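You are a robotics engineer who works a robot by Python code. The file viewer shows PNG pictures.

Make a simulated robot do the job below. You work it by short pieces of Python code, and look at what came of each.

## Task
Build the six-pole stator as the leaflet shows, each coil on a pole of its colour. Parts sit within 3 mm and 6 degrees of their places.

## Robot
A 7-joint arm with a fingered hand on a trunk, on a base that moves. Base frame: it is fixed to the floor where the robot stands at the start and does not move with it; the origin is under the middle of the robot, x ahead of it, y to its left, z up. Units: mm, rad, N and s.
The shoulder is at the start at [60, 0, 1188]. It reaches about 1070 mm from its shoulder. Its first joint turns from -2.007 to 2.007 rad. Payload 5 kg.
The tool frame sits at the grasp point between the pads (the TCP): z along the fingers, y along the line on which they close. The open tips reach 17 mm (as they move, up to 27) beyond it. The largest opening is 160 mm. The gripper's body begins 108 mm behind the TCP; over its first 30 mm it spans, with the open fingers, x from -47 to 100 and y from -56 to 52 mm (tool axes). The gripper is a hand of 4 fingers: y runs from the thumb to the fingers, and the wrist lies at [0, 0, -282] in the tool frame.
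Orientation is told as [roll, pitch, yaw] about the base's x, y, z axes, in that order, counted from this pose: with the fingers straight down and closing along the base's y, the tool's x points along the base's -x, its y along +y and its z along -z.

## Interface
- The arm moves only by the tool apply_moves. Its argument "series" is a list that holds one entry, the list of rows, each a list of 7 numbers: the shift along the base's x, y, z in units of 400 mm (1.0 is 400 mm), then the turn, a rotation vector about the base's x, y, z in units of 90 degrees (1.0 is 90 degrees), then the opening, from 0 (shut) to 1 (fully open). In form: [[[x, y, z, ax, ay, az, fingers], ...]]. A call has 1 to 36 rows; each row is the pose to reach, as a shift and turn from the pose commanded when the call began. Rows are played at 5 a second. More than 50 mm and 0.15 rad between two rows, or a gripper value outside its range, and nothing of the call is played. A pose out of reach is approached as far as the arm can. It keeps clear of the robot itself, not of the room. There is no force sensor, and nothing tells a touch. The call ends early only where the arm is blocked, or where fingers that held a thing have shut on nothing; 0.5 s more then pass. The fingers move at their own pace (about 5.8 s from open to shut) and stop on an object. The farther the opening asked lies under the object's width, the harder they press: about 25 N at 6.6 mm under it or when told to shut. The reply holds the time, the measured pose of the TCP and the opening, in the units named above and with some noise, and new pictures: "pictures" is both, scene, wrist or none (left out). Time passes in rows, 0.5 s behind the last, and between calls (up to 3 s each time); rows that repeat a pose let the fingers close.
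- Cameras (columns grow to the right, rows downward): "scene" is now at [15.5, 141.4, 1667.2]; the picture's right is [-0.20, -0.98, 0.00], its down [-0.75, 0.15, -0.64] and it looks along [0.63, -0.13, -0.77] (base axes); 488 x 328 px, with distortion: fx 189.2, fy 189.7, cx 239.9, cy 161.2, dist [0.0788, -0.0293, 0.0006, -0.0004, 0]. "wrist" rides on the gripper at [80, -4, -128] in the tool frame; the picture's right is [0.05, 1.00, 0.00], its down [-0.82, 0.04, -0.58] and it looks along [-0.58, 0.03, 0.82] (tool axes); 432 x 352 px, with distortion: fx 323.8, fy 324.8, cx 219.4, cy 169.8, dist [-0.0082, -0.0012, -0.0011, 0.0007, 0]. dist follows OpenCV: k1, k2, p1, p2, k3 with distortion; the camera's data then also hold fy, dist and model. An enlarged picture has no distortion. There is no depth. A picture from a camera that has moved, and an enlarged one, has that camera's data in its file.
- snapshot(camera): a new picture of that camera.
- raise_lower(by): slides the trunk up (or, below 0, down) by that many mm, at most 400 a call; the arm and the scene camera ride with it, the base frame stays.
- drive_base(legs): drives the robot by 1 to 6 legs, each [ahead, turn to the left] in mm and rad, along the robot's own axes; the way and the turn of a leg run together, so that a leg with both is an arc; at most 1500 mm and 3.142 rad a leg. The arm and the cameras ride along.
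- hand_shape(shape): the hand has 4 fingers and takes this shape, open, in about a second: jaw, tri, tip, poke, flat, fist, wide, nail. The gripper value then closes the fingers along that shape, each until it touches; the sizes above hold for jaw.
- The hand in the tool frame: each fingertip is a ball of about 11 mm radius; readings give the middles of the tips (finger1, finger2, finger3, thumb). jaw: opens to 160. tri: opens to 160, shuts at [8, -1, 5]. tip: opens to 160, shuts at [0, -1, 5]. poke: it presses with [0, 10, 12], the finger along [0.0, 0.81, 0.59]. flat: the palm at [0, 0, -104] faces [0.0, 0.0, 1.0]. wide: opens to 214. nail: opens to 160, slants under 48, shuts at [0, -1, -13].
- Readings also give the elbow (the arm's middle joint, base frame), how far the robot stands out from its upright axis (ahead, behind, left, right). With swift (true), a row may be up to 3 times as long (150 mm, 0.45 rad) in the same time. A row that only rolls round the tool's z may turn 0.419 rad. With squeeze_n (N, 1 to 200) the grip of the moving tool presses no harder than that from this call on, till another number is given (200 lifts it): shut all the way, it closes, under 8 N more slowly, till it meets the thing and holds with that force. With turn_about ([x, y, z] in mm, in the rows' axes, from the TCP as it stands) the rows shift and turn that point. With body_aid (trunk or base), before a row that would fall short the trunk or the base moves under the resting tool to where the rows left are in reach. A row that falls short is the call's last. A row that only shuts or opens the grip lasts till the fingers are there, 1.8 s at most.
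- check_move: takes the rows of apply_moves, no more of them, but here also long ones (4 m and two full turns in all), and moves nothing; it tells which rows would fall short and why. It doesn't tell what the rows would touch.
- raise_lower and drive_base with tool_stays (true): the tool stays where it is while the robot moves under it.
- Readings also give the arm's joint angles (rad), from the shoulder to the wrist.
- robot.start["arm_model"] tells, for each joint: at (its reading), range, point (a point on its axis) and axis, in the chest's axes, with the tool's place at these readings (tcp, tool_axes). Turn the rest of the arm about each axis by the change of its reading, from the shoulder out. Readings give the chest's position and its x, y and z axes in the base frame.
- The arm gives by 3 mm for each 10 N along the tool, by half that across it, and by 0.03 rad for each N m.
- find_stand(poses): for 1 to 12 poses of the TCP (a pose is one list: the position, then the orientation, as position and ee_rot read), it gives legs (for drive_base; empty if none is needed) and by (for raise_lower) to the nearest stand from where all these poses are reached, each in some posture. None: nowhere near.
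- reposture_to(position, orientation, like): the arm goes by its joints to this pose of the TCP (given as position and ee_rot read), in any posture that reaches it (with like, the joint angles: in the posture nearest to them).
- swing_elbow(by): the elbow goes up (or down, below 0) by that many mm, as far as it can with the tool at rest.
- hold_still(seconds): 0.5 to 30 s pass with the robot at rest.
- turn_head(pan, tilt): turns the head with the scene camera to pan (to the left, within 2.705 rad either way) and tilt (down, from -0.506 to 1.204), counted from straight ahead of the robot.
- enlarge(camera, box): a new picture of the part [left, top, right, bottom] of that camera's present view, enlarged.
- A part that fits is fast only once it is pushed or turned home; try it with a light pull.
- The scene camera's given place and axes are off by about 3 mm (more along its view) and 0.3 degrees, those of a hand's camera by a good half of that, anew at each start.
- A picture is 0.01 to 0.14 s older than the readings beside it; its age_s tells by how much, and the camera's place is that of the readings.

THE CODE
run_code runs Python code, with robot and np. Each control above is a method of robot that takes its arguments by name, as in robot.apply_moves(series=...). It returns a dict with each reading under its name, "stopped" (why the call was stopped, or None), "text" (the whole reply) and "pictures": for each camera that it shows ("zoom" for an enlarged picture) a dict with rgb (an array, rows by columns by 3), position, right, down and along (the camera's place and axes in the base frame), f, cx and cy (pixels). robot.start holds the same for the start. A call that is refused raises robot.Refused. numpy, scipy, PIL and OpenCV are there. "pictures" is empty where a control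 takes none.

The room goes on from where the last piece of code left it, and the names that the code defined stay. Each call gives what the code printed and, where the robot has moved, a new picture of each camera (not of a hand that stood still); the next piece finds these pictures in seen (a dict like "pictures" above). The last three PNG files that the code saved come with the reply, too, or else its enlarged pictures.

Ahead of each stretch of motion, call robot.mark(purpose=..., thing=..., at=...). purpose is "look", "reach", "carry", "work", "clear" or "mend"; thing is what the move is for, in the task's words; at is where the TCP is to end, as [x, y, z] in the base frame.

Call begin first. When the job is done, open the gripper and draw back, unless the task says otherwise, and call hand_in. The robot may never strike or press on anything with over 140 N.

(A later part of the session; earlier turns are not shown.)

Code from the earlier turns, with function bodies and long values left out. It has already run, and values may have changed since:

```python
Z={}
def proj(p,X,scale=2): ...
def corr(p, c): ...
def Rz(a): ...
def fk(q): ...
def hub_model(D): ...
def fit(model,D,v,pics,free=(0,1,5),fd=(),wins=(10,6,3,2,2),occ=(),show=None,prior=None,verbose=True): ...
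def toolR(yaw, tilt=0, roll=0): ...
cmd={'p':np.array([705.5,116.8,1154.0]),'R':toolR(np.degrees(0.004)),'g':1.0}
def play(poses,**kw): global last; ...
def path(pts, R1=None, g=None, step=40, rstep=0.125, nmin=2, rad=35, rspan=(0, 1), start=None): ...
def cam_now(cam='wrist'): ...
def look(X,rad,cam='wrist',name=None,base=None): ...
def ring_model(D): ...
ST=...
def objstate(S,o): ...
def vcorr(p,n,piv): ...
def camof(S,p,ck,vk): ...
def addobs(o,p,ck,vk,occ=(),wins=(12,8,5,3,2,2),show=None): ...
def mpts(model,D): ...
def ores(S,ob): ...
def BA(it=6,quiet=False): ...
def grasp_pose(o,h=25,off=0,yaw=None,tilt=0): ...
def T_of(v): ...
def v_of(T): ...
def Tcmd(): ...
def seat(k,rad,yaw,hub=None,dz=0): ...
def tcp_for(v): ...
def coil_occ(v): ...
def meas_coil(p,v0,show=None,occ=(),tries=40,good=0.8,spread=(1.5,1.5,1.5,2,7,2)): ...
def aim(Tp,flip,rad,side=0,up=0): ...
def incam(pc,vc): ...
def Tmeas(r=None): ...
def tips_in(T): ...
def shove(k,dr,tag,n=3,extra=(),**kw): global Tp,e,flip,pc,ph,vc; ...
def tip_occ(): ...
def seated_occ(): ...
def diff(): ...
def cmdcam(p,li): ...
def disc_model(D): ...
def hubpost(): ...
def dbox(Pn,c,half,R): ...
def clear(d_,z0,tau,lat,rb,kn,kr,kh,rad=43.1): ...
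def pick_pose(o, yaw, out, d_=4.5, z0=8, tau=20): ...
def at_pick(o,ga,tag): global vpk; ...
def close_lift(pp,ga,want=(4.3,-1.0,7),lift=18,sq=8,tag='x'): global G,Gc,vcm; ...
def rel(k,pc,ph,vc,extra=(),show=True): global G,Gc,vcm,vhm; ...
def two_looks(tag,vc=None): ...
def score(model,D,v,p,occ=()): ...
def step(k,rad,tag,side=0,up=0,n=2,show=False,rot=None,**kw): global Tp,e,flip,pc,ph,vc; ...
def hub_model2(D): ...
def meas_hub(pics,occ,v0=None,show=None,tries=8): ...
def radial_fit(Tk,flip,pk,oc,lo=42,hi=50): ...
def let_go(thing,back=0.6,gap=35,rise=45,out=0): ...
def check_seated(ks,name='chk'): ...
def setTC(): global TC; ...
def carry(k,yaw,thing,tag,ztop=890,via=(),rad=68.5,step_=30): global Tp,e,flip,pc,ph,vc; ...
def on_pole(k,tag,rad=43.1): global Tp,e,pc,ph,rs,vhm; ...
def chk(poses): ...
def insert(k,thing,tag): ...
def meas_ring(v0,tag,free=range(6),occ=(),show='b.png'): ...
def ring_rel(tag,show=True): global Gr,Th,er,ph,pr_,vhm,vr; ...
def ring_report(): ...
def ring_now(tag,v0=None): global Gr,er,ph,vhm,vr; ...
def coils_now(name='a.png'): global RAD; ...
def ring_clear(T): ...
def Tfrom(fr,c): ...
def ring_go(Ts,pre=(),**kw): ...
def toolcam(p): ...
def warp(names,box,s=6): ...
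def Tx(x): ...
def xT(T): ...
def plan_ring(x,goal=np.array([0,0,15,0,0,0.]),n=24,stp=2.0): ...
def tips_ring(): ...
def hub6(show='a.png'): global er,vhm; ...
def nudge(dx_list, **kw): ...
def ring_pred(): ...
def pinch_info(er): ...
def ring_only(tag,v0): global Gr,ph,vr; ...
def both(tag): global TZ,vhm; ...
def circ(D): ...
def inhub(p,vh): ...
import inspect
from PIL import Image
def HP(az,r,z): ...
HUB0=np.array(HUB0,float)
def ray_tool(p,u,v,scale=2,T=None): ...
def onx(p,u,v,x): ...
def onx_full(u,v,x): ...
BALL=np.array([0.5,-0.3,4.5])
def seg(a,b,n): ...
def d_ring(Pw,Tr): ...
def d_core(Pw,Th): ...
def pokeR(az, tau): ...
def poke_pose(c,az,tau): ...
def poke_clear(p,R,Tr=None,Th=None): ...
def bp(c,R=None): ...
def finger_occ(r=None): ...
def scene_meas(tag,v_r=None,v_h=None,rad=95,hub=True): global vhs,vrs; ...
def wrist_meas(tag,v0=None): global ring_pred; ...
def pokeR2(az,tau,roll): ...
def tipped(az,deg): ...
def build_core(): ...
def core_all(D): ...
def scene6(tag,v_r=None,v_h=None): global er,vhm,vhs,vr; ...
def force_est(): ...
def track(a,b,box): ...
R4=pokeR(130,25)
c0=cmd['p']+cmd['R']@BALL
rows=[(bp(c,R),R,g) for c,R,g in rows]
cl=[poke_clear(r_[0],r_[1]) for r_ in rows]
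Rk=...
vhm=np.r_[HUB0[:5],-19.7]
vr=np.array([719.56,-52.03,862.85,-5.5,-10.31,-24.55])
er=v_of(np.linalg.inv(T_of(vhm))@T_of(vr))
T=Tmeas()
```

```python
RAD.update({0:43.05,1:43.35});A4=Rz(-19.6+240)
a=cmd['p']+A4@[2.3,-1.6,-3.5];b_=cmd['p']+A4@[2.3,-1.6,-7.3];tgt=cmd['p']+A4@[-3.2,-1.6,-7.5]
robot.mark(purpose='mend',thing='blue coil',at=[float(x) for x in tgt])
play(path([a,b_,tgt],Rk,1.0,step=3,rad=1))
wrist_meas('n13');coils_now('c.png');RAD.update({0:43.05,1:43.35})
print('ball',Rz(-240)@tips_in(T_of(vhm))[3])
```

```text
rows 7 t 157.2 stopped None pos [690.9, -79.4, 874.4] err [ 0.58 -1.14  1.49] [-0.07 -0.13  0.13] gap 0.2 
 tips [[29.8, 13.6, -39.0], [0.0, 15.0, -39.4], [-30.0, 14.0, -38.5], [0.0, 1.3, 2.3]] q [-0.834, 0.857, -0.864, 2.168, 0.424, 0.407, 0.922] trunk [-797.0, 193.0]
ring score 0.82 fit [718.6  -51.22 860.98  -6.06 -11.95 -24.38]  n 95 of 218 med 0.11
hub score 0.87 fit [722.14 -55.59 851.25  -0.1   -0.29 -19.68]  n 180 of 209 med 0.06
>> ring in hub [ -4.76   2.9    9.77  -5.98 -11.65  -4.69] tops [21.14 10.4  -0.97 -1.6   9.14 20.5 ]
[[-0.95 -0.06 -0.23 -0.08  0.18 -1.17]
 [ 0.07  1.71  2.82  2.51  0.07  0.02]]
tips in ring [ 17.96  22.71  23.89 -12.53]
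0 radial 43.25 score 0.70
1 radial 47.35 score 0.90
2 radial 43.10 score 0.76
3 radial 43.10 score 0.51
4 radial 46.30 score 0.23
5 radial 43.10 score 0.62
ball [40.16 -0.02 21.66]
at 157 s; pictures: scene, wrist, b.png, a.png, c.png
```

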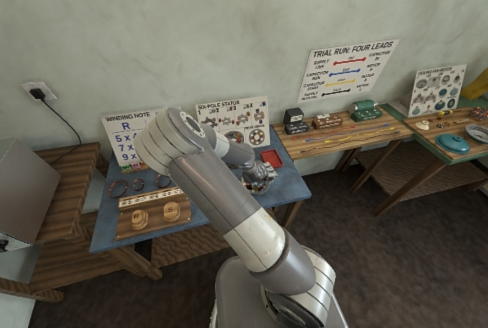

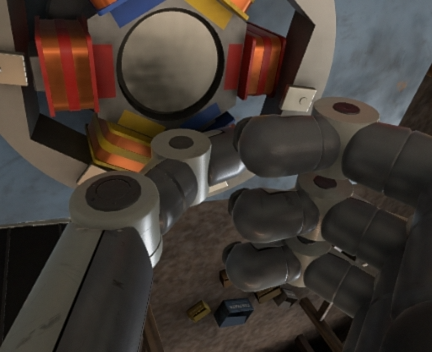

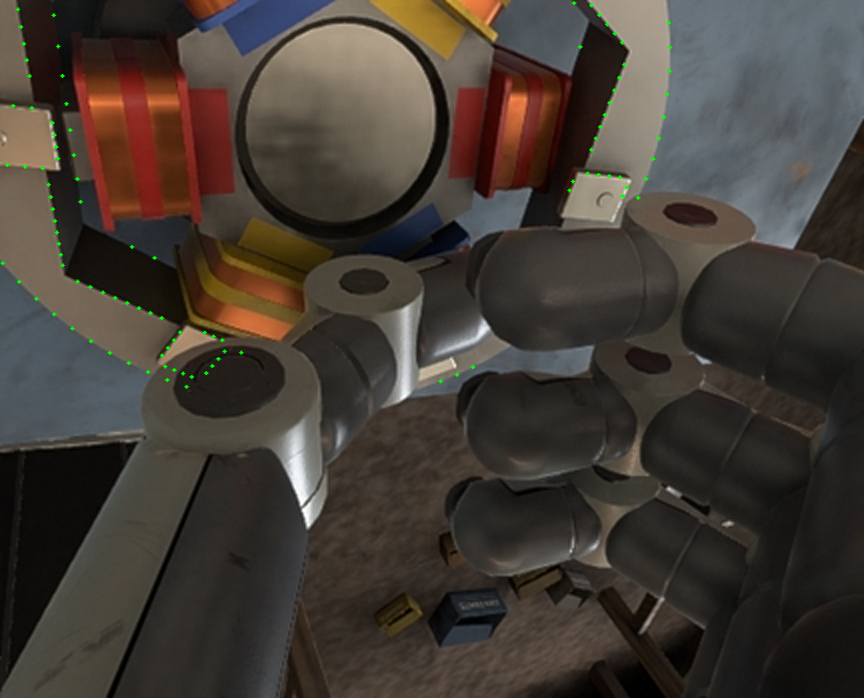

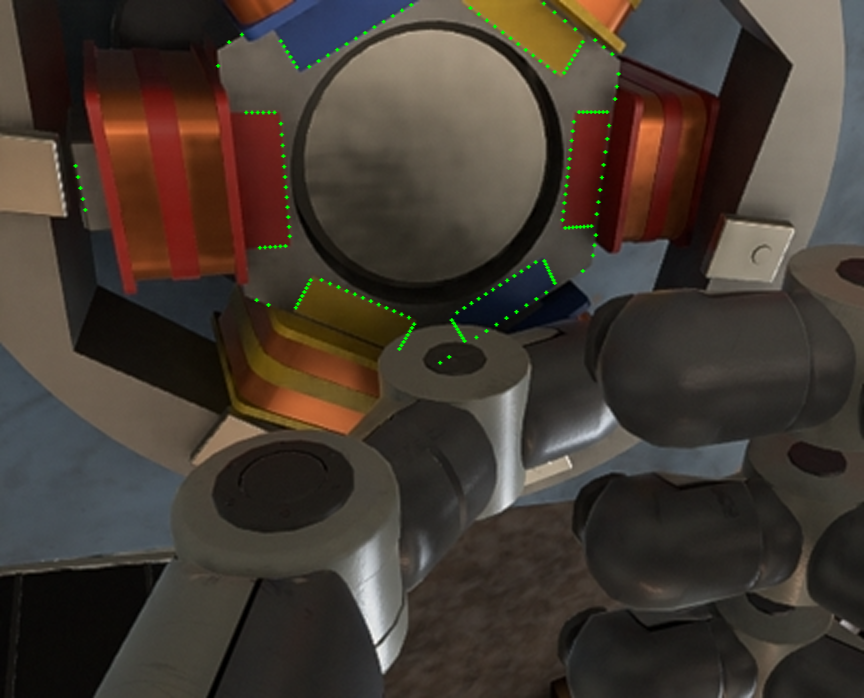

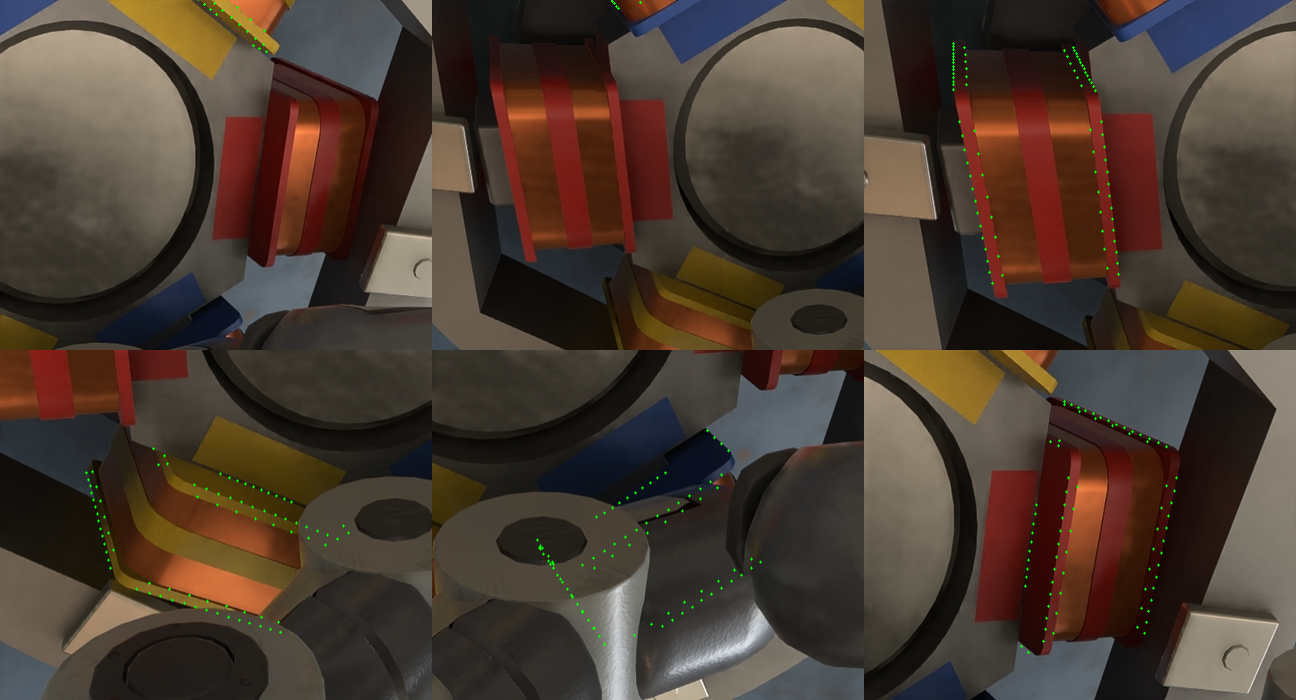

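```python
X=(T_of(vhm)@np.r_[Rz(240)@[42,4,6],1])[:3]
def gam(p,name,g=0.55,s=2):
    im=(255*(p['rgb']/255.)**g).astype(np.uint8);Image.fromarray(im).resize((im.shape[1]*s,im.shape[0]*s),Image.LANCZOS).save(name)
gam(look(X,24),'k1.png');gam(look(X,30,cam='scene'),'k2.png',0.7)
im=Z['s_n10']['rgb'][150:240,250:340];Image.fromarray((255*(im/255.)**0.7).astype(np.uint8)).resize((900,900),Image.LANCZOS).save('k3.png')
```

```text
at 157 s; pictures: k1.png, k2.png, k3.png
```

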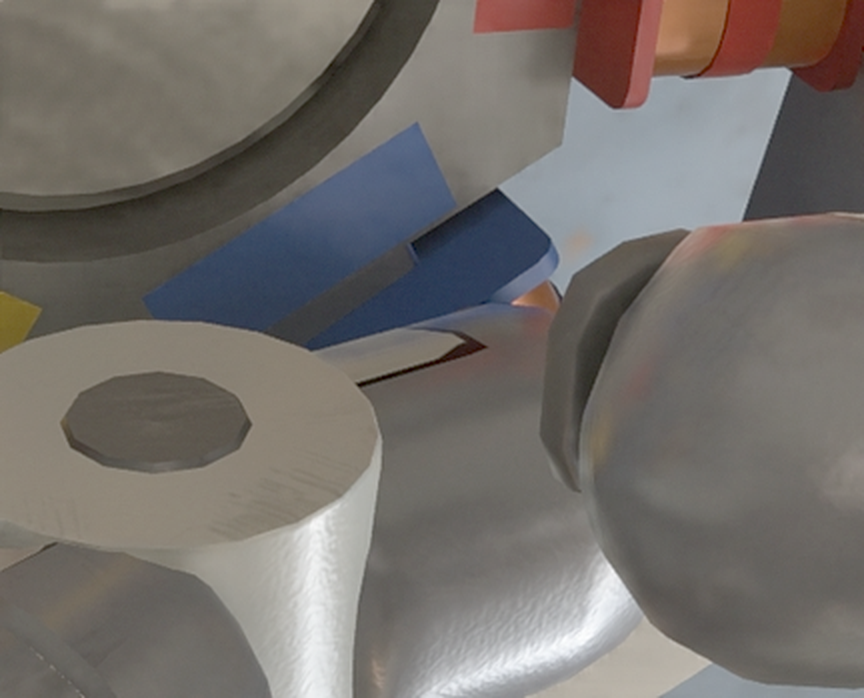

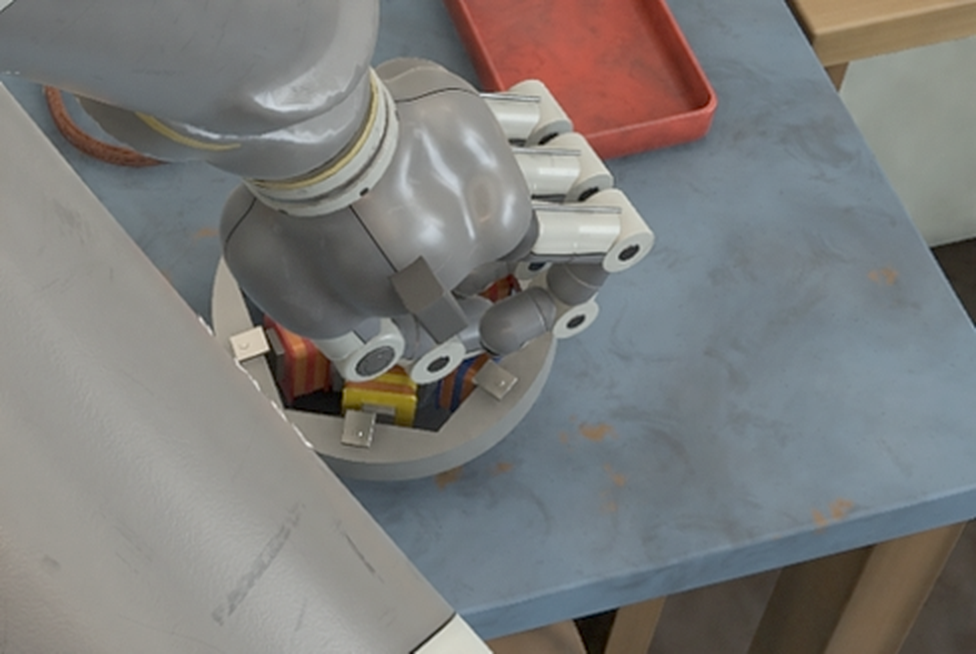

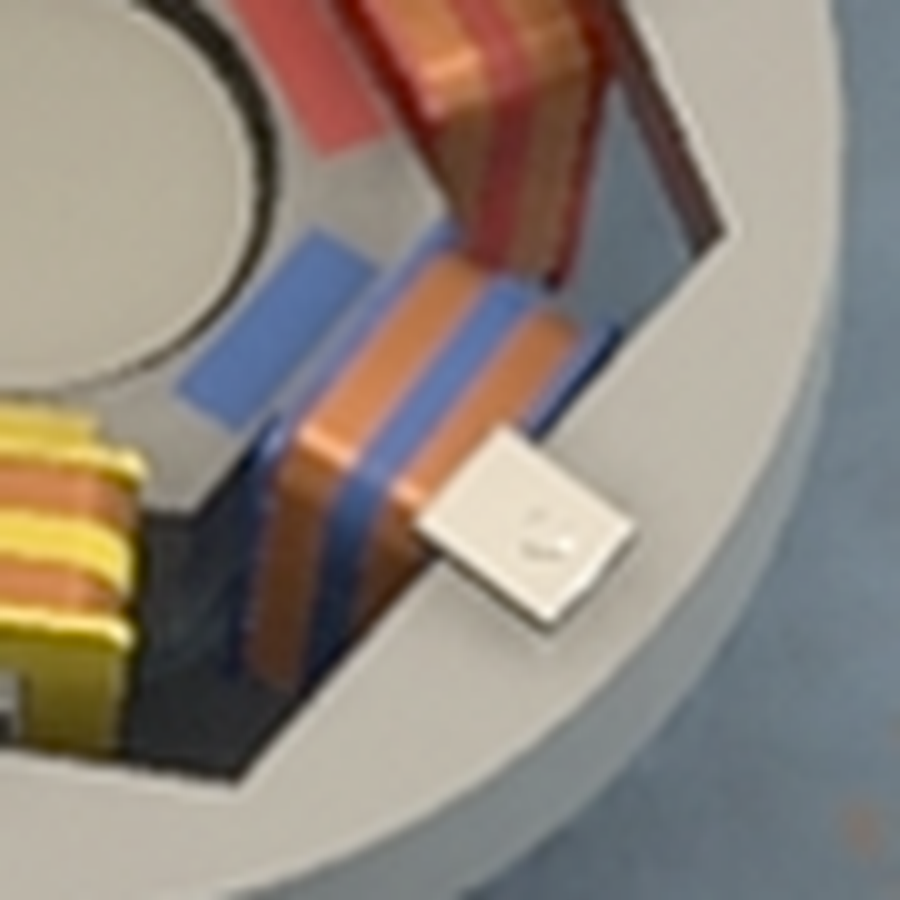

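```python
P0=cmd['p']-A4@[-3.2,-1.6,-7.5]   # aim at which the ball stood at (41.7,1.6,24)
def P4(r,y,z): return P0+A4@(np.array([r,y,z])-[41.7,1.6,24.0])
pts=[P4(40,0.5,22),P4(43,2.5,24.5),P4(46.8,4,24.2),P4(47,4,21.5),P4(46.2,4,19.6),P4(44.2,4,19.3),P4(42.2,4,19.3),P4(41.2,4,19.3)]
robot.mark(purpose='mend',thing='blue coil',at=[float(x) for x in pts[-1]])
play([(p_,Rk,1.0) for p_ in pts])
wrist_meas('n14');coils_now('c.png');RAD.update({0:43.05,1:43.35})
print('ball',Rz(-240)@tips_in(T_of(vhm))[3]);gam(look(X,24),'k1.png')
```

```text
rows 8 t 159.1 stopped None pos [690.8, -83.7, 875.9] err [-0.05 -0.65  0.19] [-0.07 -0.13  0.13] gap 0.2 
 tips [[29.8, 13.6, -39.0], [0.0, 15.0, -39.4], [-30.0, 14.0, -38.5], [0.5, 0.2, 3.7]] q [-0.826, 0.85, -0.866, 2.169, 0.421, 0.407, 0.913] trunk [-797.0, 193.0]
ring score 0.93 fit [717.71 -47.7  858.44 -13.56 -17.13 -24.91]  n 92 of 216 med 0.08
hub score 0.89 fit [720.81 -53.87 852.51  -0.4   -0.18 -19.47]  n 182 of 207 med 0.09
>> ring in hub [ -4.97   4.74   5.97 -13.18 -16.92  -5.47] tops [ 22.24   3.14 -13.13 -10.29   8.81  25.08]
[[-0.12 -0.05  0.13 -0.23 -0.35  4.22]
 [ 0.27  1.69 -0.07  0.47 -0.9  -0.28]]
tips in ring [ 6.    9.09 11.16  0.59]
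0 radial 43.15 score 0.68
1 radial 43.35 score 0.27
2 radial 43.15 score 0.69
3 radial 43.15 score 0.65
4 radial 46.35 score 0.22
5 radial 42.80 score 0.56
ball [42.62  5.09 19.9 ]
at 159 s; pictures: scene, wrist, a.png, c.png, k1.png
```

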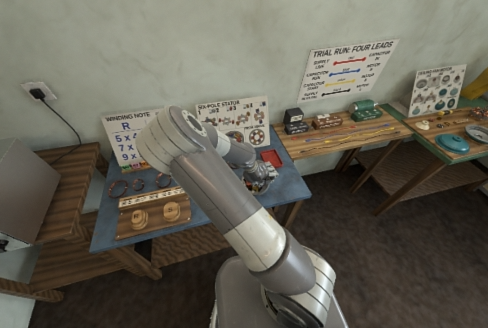

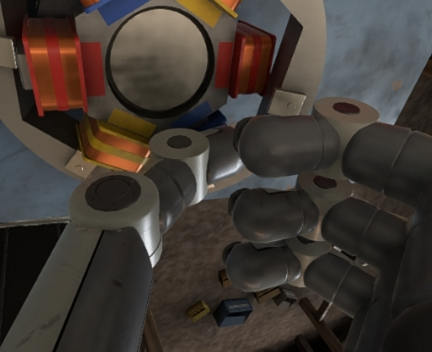

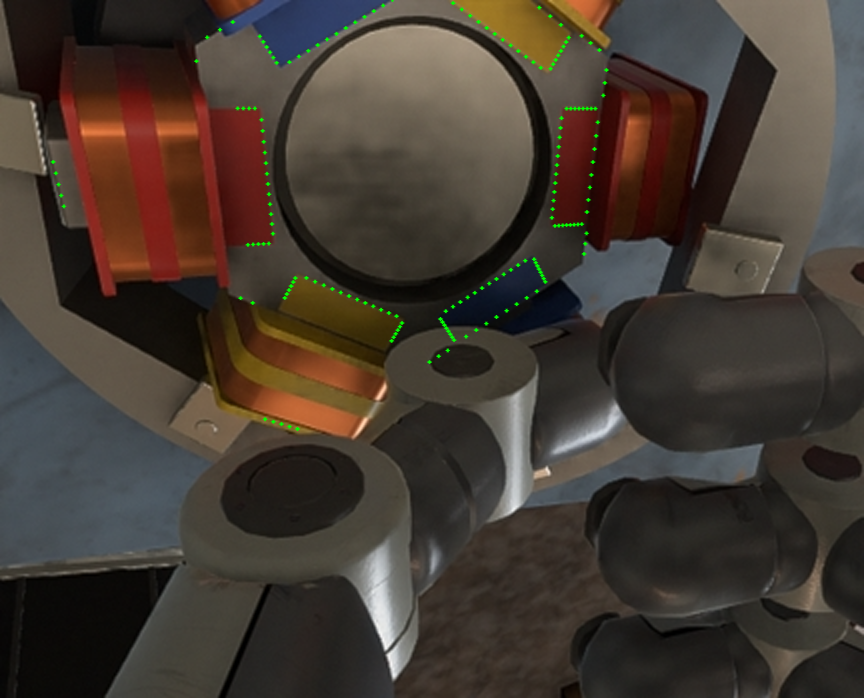

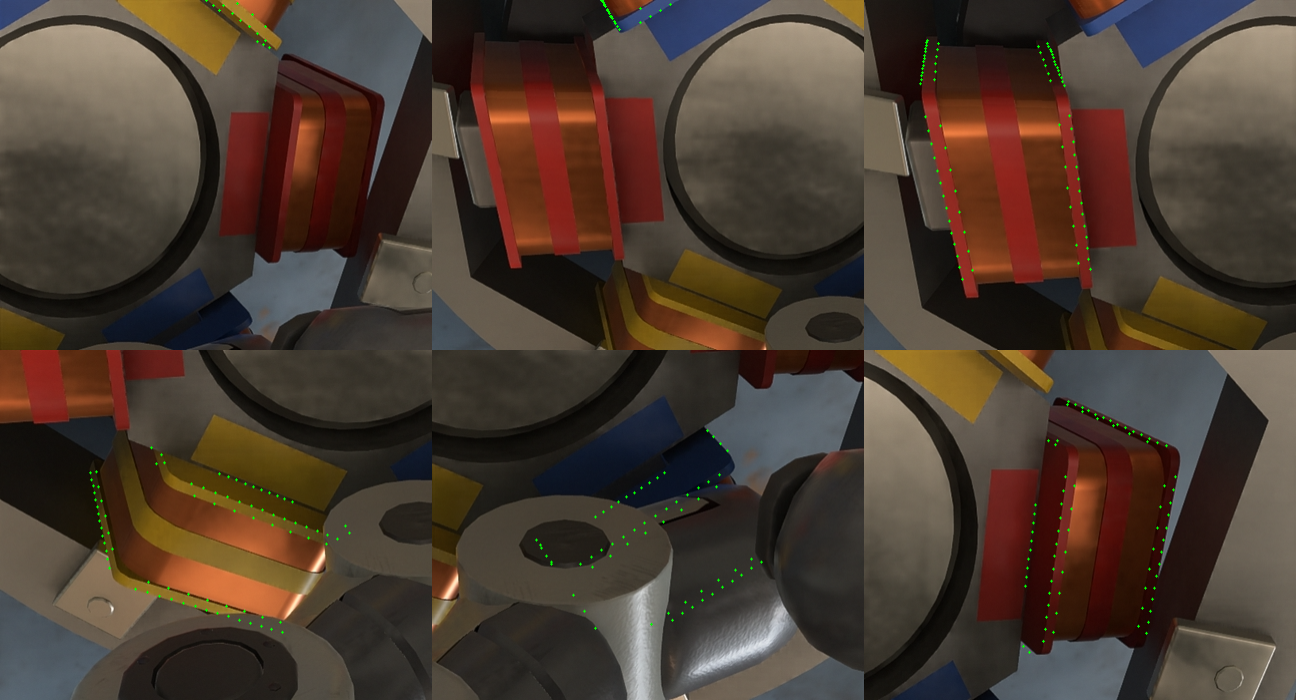

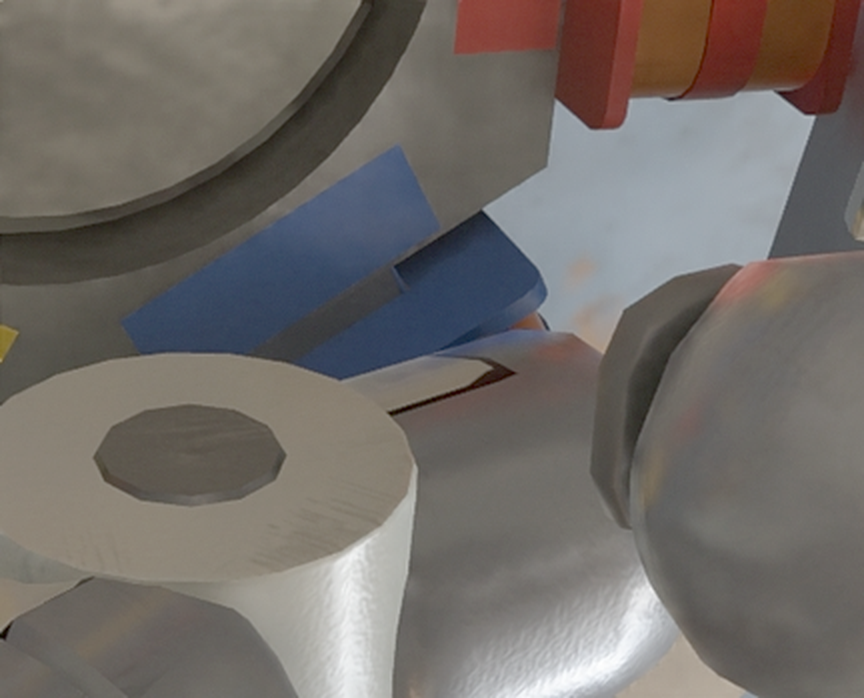

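```python
pinch_info(er);ER2=er.copy();RAD.update({0:43.05,1:43.35,2:43.05,3:43.05,4:46.3,5:43.05});CORE=build_core()
vhm=np.r_[HUB0[:5],-19.5];vr=v_of(T_of(vhm)@T_of(er))
R5=pokeR2(88,45,8)
for az in (71,73,75):
    for r_ in np.arange(92,60,-0.5):
        c_=poke_clear(bp(HP(az,r_,-36.6),R5),R5)
        if c_['th_ring']<0.3:break
    print(az,r_,c_)
c0=cmd['p']+cmd['R']@BALL
rows=path([HP(250,36,44),HP(102,92,42),HP(82,108,-30),HP(74,83,-37.3)],R5,1.0,step=28,rstep=0.14,rad=18,rspan=(0.1,0.8),start=(c0,cmd['R'],1.0))
rows=[(bp(c,R),R,g) for c,R,g in rows]
cl=[poke_clear(r_[0],r_[1]) for r_ in rows]
for c_ in cl: print({k:float(v) for k,v in c_.items()})
if min(min(c_['th_ring'],c_['f_ring'],c_['th_core'],c_['f_core']) for c_ in cl)>0.5 and chk([(r_[0],r_[1]) for r_ in rows]):
    robot.mark(purpose='mend',thing='ring',at=[float(x) for x in rows[-1][0]])
    play(rows);Rk=R5
    scene6('n15')
```

```text
pair 0 beta -3.32 alpha 16.76 poles 113.83 coils 112.38 vs 112.89
 pair 1 beta -6.00 alpha -2.88 poles 113.59 coils 112.12 vs 112.89
 pair 2 beta -6.52 alpha -19.80 poles 113.19 coils 113.46 vs 112.89
71 76.0 {'th_ring': np.float64(0.1), 'i': 0, 'up': 67, 'th_core': np.float64(11.8), 'f_ring': np.float64(3.1), 'f_core': np.float64(13.1), 'table': np.float64(2.4)}
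73 78.0 {'th_ring': np.float64(0.1), 'i': 0, 'up': 60, 'th_core': np.float64(13.5), 'f_ring': np.float64(4.8), 'f_core': np.float64(15.9), 'table': np.float64(2.4)}
75 79.5 {'th_ring': np.float64(0.1), 'i': 0, 'up': 54, 'th_core': np.float64(14.6), 'f_ring': np.float64(6.2), 'f_core': np.float64(18.4), 'table': np.float64(2.4)}
{'th_ring': 6.3, 'i': 0.0, 'up': -33.0, 'th_core': 5.3, 'f_ring': 36.7, 'f_core': 50.6, 'table': 64.7}
{'th_ring': 16.9, 'i': 0.0, 'up': -43.0, 'th_core': 16.3, 'f_ring': 48.3, 'f_core': 61.1, 'table': 75.7}
{'th_ring': 27.8, 'i': 0.0, 'up': -27.0, 'th_core': 26.3, 'f_ring': 59.4, 'f_core': 68.9, 'table': 82.6}
{'th_ring': 43.5, 'i': 0.0, 'up': -18.0, 'th_core': 28.3, 'f_ring': 61.3, 'f_core': 66.0, 'table': 82.4}
{'th_ring': 43.8, 'i': 0.0, 'up': -44.0, 'th_core': 22.6, 'f_ring': 65.7, 'f_core': 64.0, 'table': 82.0}
{'th_ring': 38.0, 'i': 0.0, 'up': -51.0, 'th_core': 22.4, 'f_ring': 67.7, 'f_core': 65.8, 'table': 81.6}
{'th_ring': 40.3, 'i': 0.0, 'up': -69.0, 'th_core': 32.4, 'f_ring': 73.2, 'f_core': 74.5, 'table': 79.8}
{'th_ring': 24.5, 'i': 0.0, 'up': -56.0, 'th_core': 33.4, 'f_ring': 60.9, 'f_core': 66.5, 'table': 60.4}
{'th_ring': 12.5, 'i': 0.0, 'up': -19.0, 'th_core': 33.7, 'f_ring': 44.7, 'f_core': 53.1, 'table': 38.7}
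{'th_ring': 17.3, 'i': 0.0, 'up': 11.0, 'th_core': 37.4, 'f_ring': 36.0, 'f_core': 45.8, 'table': 19.8}
{'th_ring': 13.8, 'i': 0.0, 'up': 10.0, 'th_core': 31.2, 'f_ring': 22.5, 'f_core': 36.4, 'table': 7.2}
{'th_ring': 5.9, 'i': 0.0, 'up': 30.0, 'th_core': 22.5, 'f_ring': 12.4, 'f_core': 26.8, 'table': 3.3}
{'th_ring': 3.1, 'i': 0.0, 'up': 47.0, 'th_core': 18.2, 'f_ring': 7.3, 'f_core': 20.3, 'table': 1.7}
every row is in reach
fingertips at the last pose, as now bent (base frame): [[818.0, 7.0, 851.0], [792.0, 21.0, 856.0], [766.0, 35.0, 860.0], [777.0, 5.0, 816.0]]
rows 13 t 162.1 stopped None pos [779.4, 9.9, 819.7] err [0.04 1.58 1.37] [ 0.4  -0.39  0.04] gap 0.2 
 tips [[29.8, 13.6, -39.0], [0.0, 15.0, -39.4], [-30.0, 14.0, -38.5], [0.5, 0.2, 3.7]] q [-0.717, 1.517, -0.993, 1.098, -0.047, 1.765, 1.408] trunk [-797.0, 193.0]
S ring score 0.97 fit [719.33 -49.89 857.92 -13.64 -16.97 -25.  ]  n 299 of 295 med 0.09
S core score 0.66 fit [722.51 -56.01 852.2   -0.13  -0.06 -19.54]  n 733 of 754 med 0.29
core [722.09 -55.86 852.85  -0.13  -0.06 -19.54] 
>> ring in hub [ -4.59   4.69   5.09 -13.51 -16.9   -5.47] tops [ 21.33   1.96 -14.28 -11.15   8.22  24.45]
[[-0.26 -0.31 -0.04 -0.31 -0.5   3.59]
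 [ 0.38  1.81 -0.07  0.44 -1.15 -0.36]]
 pair 0 beta -3.27 alpha 16.73 poles 113.83 coils 112.26 vs 112.89
 pair 1 beta -6.05 alpha -3.18 poles 113.67 coils 112.26 vs 112.89
 pair 2 beta -6.49 alpha -20.08 poles 113.10 coils 113.60 vs 112.89
{'th_ring': 2.5, 'i': 0.0, 'up': 37.0, 'th_core': 19.1, 'f_ring': 9.8, 'f_core': 21.8, 'table': 3.0} ball in ring az 77.6 r 87.2 z -28.4 in hub az 74.7 r 84.5 z -35.0
at 162 s; pictures: scene, wrist, s_n15.png, sr.png, sh.png
```

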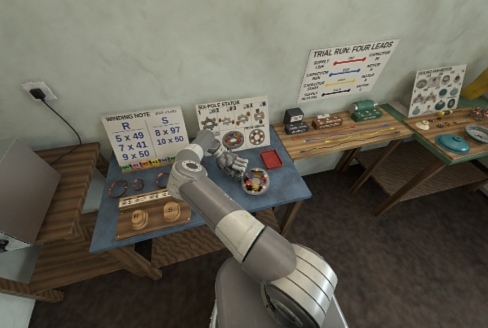

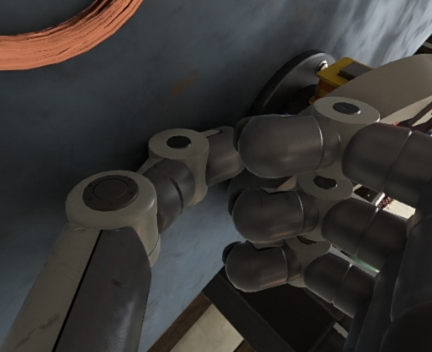

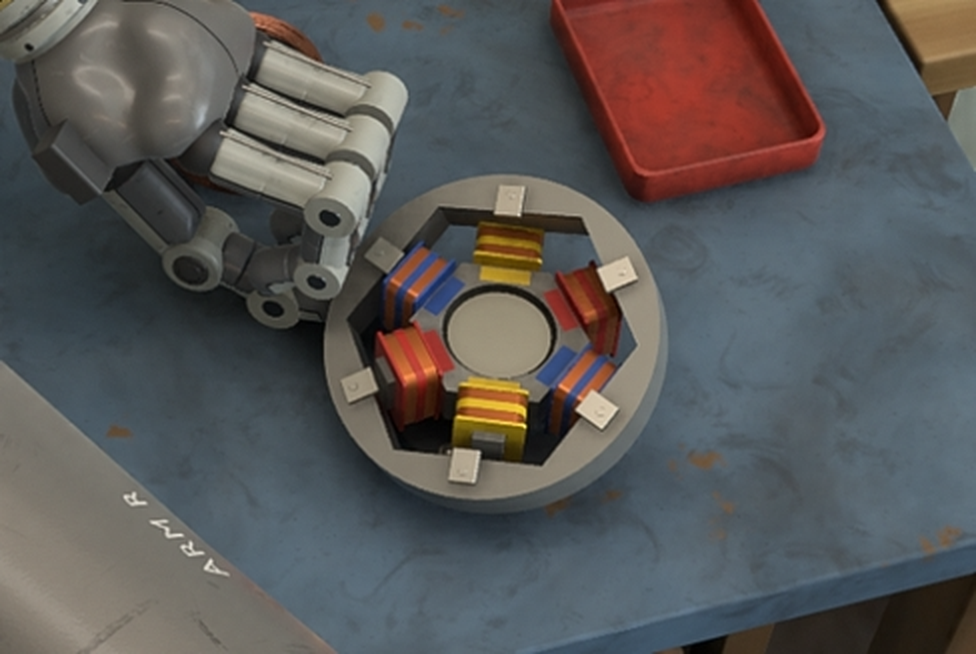

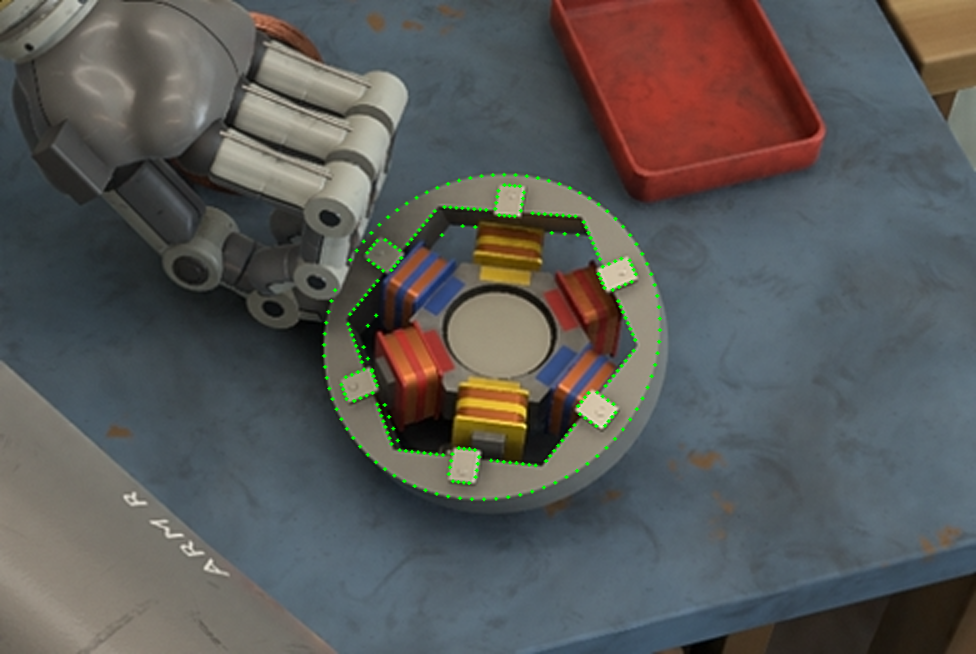

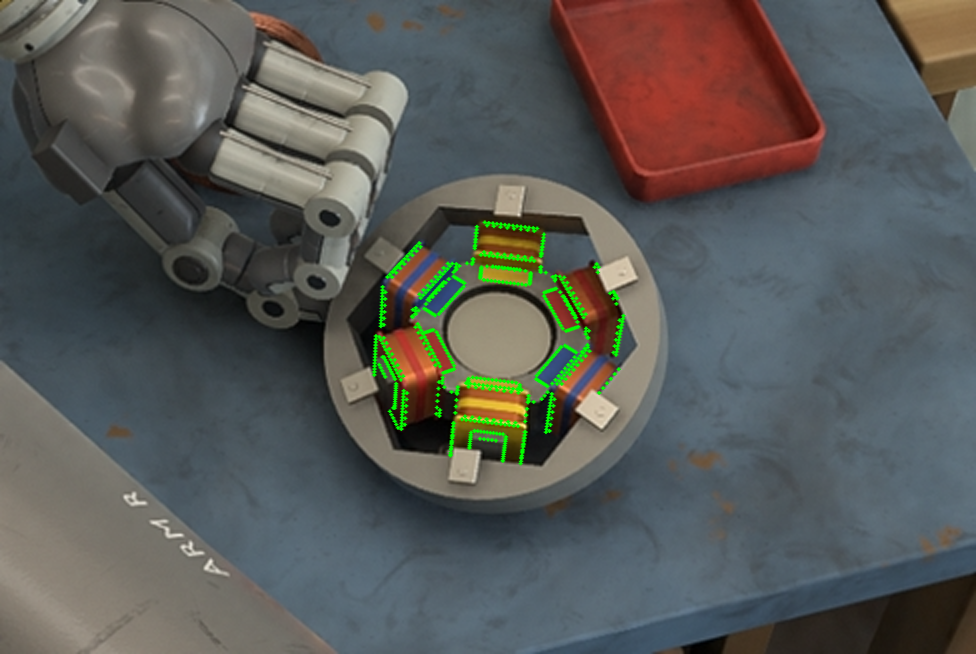

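```python
tgt=bp(HP(69,76,-31))
robot.mark(purpose='mend',thing='ring',at=[float(x) for x in tgt])
play(path([bp(HP(74.5,77.5,-37.6)),bp(HP(73.5,76.5,-35)),tgt],Rk,1.0,step=3,rad=2))
scene6('n16')
```

```text
rows 8 t 164.2 stopped None pos [779.0, -0.5, 822.8] err [-0.34  1.03 -1.83] [ 0.15 -0.12  0.09] gap 0.2 
 tips [[29.8, 13.6, -39.0], [0.0, 15.0, -39.4], [-30.0, 14.0, -38.5], [0.0, -3.3, 5.0]] q [-0.714, 1.508, -0.997, 1.119, -0.045, 1.747, 1.401] trunk [-797.0, 193.0]
S ring score 0.99 fit [718.85 -49.88 858.53 -13.31 -16.59 -25.11]  n 286 of 282 med 0.09
S core score 0.68 fit [722.24 -55.91 852.34  -0.1   -0.15 -19.53]  n 723 of 756 med 0.28
core [722.   -55.82 852.72  -0.1   -0.15 -19.53] 
>> ring in hub [ -4.94   4.53   5.83 -13.22 -16.43  -5.57] tops [ 21.65   2.72 -13.09  -9.98   8.95  24.76]
[[-0.4  -0.35  0.03 -0.15 -0.15  3.88]
 [ 0.13  1.48 -0.1   0.62 -0.76 -0.08]]
 pair 0 beta -3.47 alpha 16.28 poles 113.94 coils 112.29 vs 112.89
 pair 1 beta -6.13 alpha -3.17 poles 113.67 coils 112.28 vs 112.89
 pair 2 beta -6.53 alpha -19.61 poles 113.26 coils 113.61 vs 112.89
{'th_ring': -2.5, 'i': 0.0, 'up': 61.0, 'th_core': 11.0, 'f_ring': 6.2, 'f_core': 14.5, 'table': 6.2} ball in ring az 74.3 r 80.8 z -32.3 in hub az 70.7 r 77.9 z -35.2
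at 164 s; pictures: scene, wrist, s_n16.png, sr.png, sh.png
```

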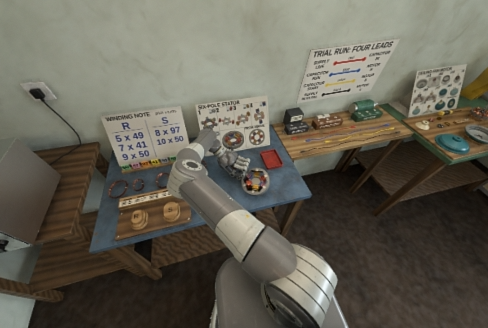

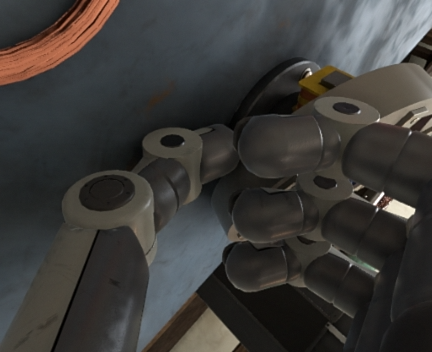

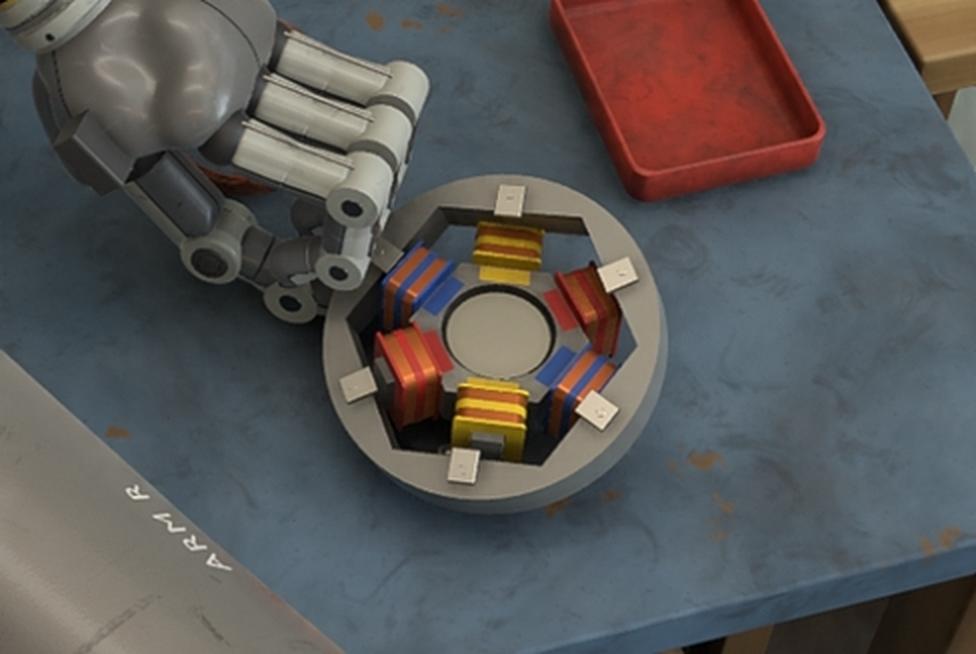

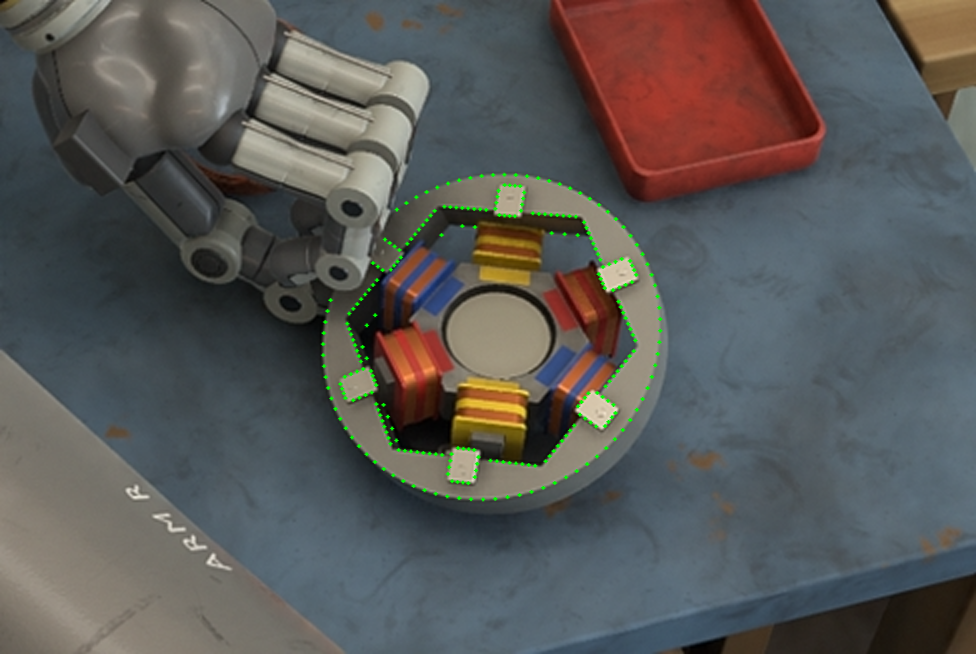

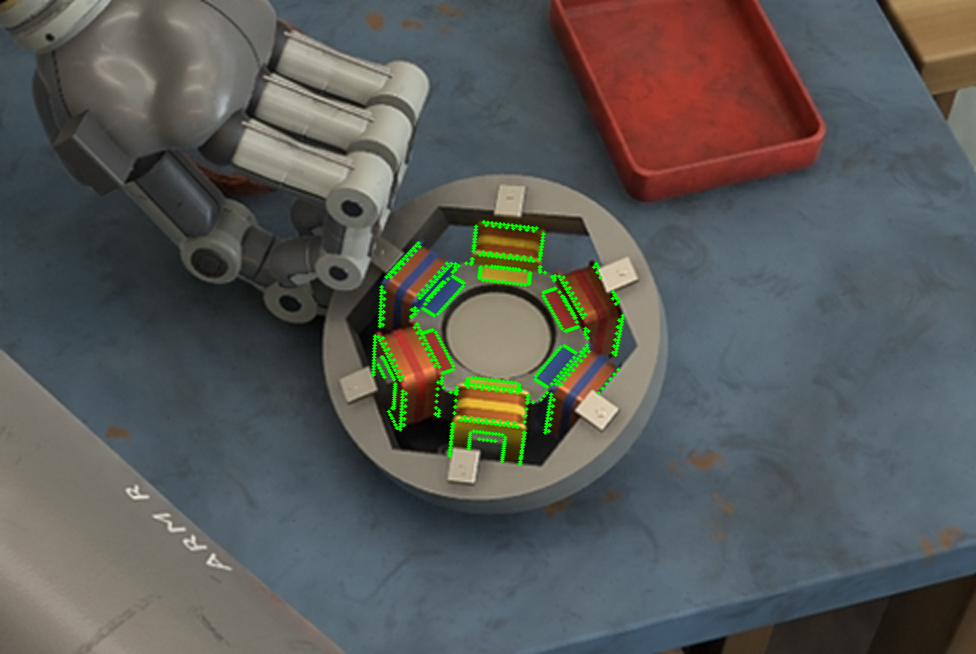

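```python
E0=np.array([0,0.5,0.3])
tgt=bp(HP(69.5,76,-24))
robot.mark(purpose='mend',thing='ring',at=[float(x) for x in tgt])
play(path([tgt],Rk,1.0,step=2))
force_est();scene6('n17')
```

```text
rows 6 t 165.9 stopped None pos [780.9, 0.0, 830.8] err [ 2.02  1.05 -0.83] [ 0.33 -0.28  0.18] gap 0.2 
 tips [[29.8, 13.6, -39.0], [0.0, 15.0, -39.4], [-30.0, 14.0, -38.5], [0.7, -1.8, 5.3]] q [-0.717, 1.496, -1.0, 1.129, -0.049, 1.747, 1.395] trunk [-797.0, 193.0]
force on ring (rad,tan,up) [-11.46   6.61   8.41] thumb give [ 0.2 -1.5  0.8]
S ring score 0.93 fit [717.99 -51.18 860.97  -9.77 -17.01 -25.42]  n 293 of 295 med 0.1
S core score 0.64 fit [720.5  -56.52 856.18   3.51  -0.76 -19.14]  n 703 of 738 med 0.31
core [721.11 -56.74 855.23   3.51  -0.76 -19.14] 
>> ring in hub [ -4.7    4.58   5.53 -13.4  -16.58  -5.71] tops [ 21.47   2.33 -13.61 -10.42   8.72  24.66]
[[-0.29 -0.27 -0.04 -0.2  -0.29  3.81]
 [ 0.28  1.61 -0.02  0.41 -0.93 -0.15]]
 pair 0 beta -3.55 alpha 16.42 poles 113.92 coils 112.34 vs 112.89
 pair 1 beta -6.29 alpha -3.24 poles 113.69 coils 112.37 vs 112.89
 pair 2 beta -6.67 alpha -19.84 poles 113.18 coils 113.65 vs 112.89
{'th_ring': -2.6, 'i': 0.0, 'up': 53.0, 'th_core': 11.8, 'f_ring': 9.0, 'f_core': 17.8, 'table': 14.1} ball in ring az 72.1 r 80.4 z -31.5 in hub az 69.2 r 78.7 z -26.5
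at 166 s; pictures: scene, wrist, s_n17.png, sr.png, sh.png
```

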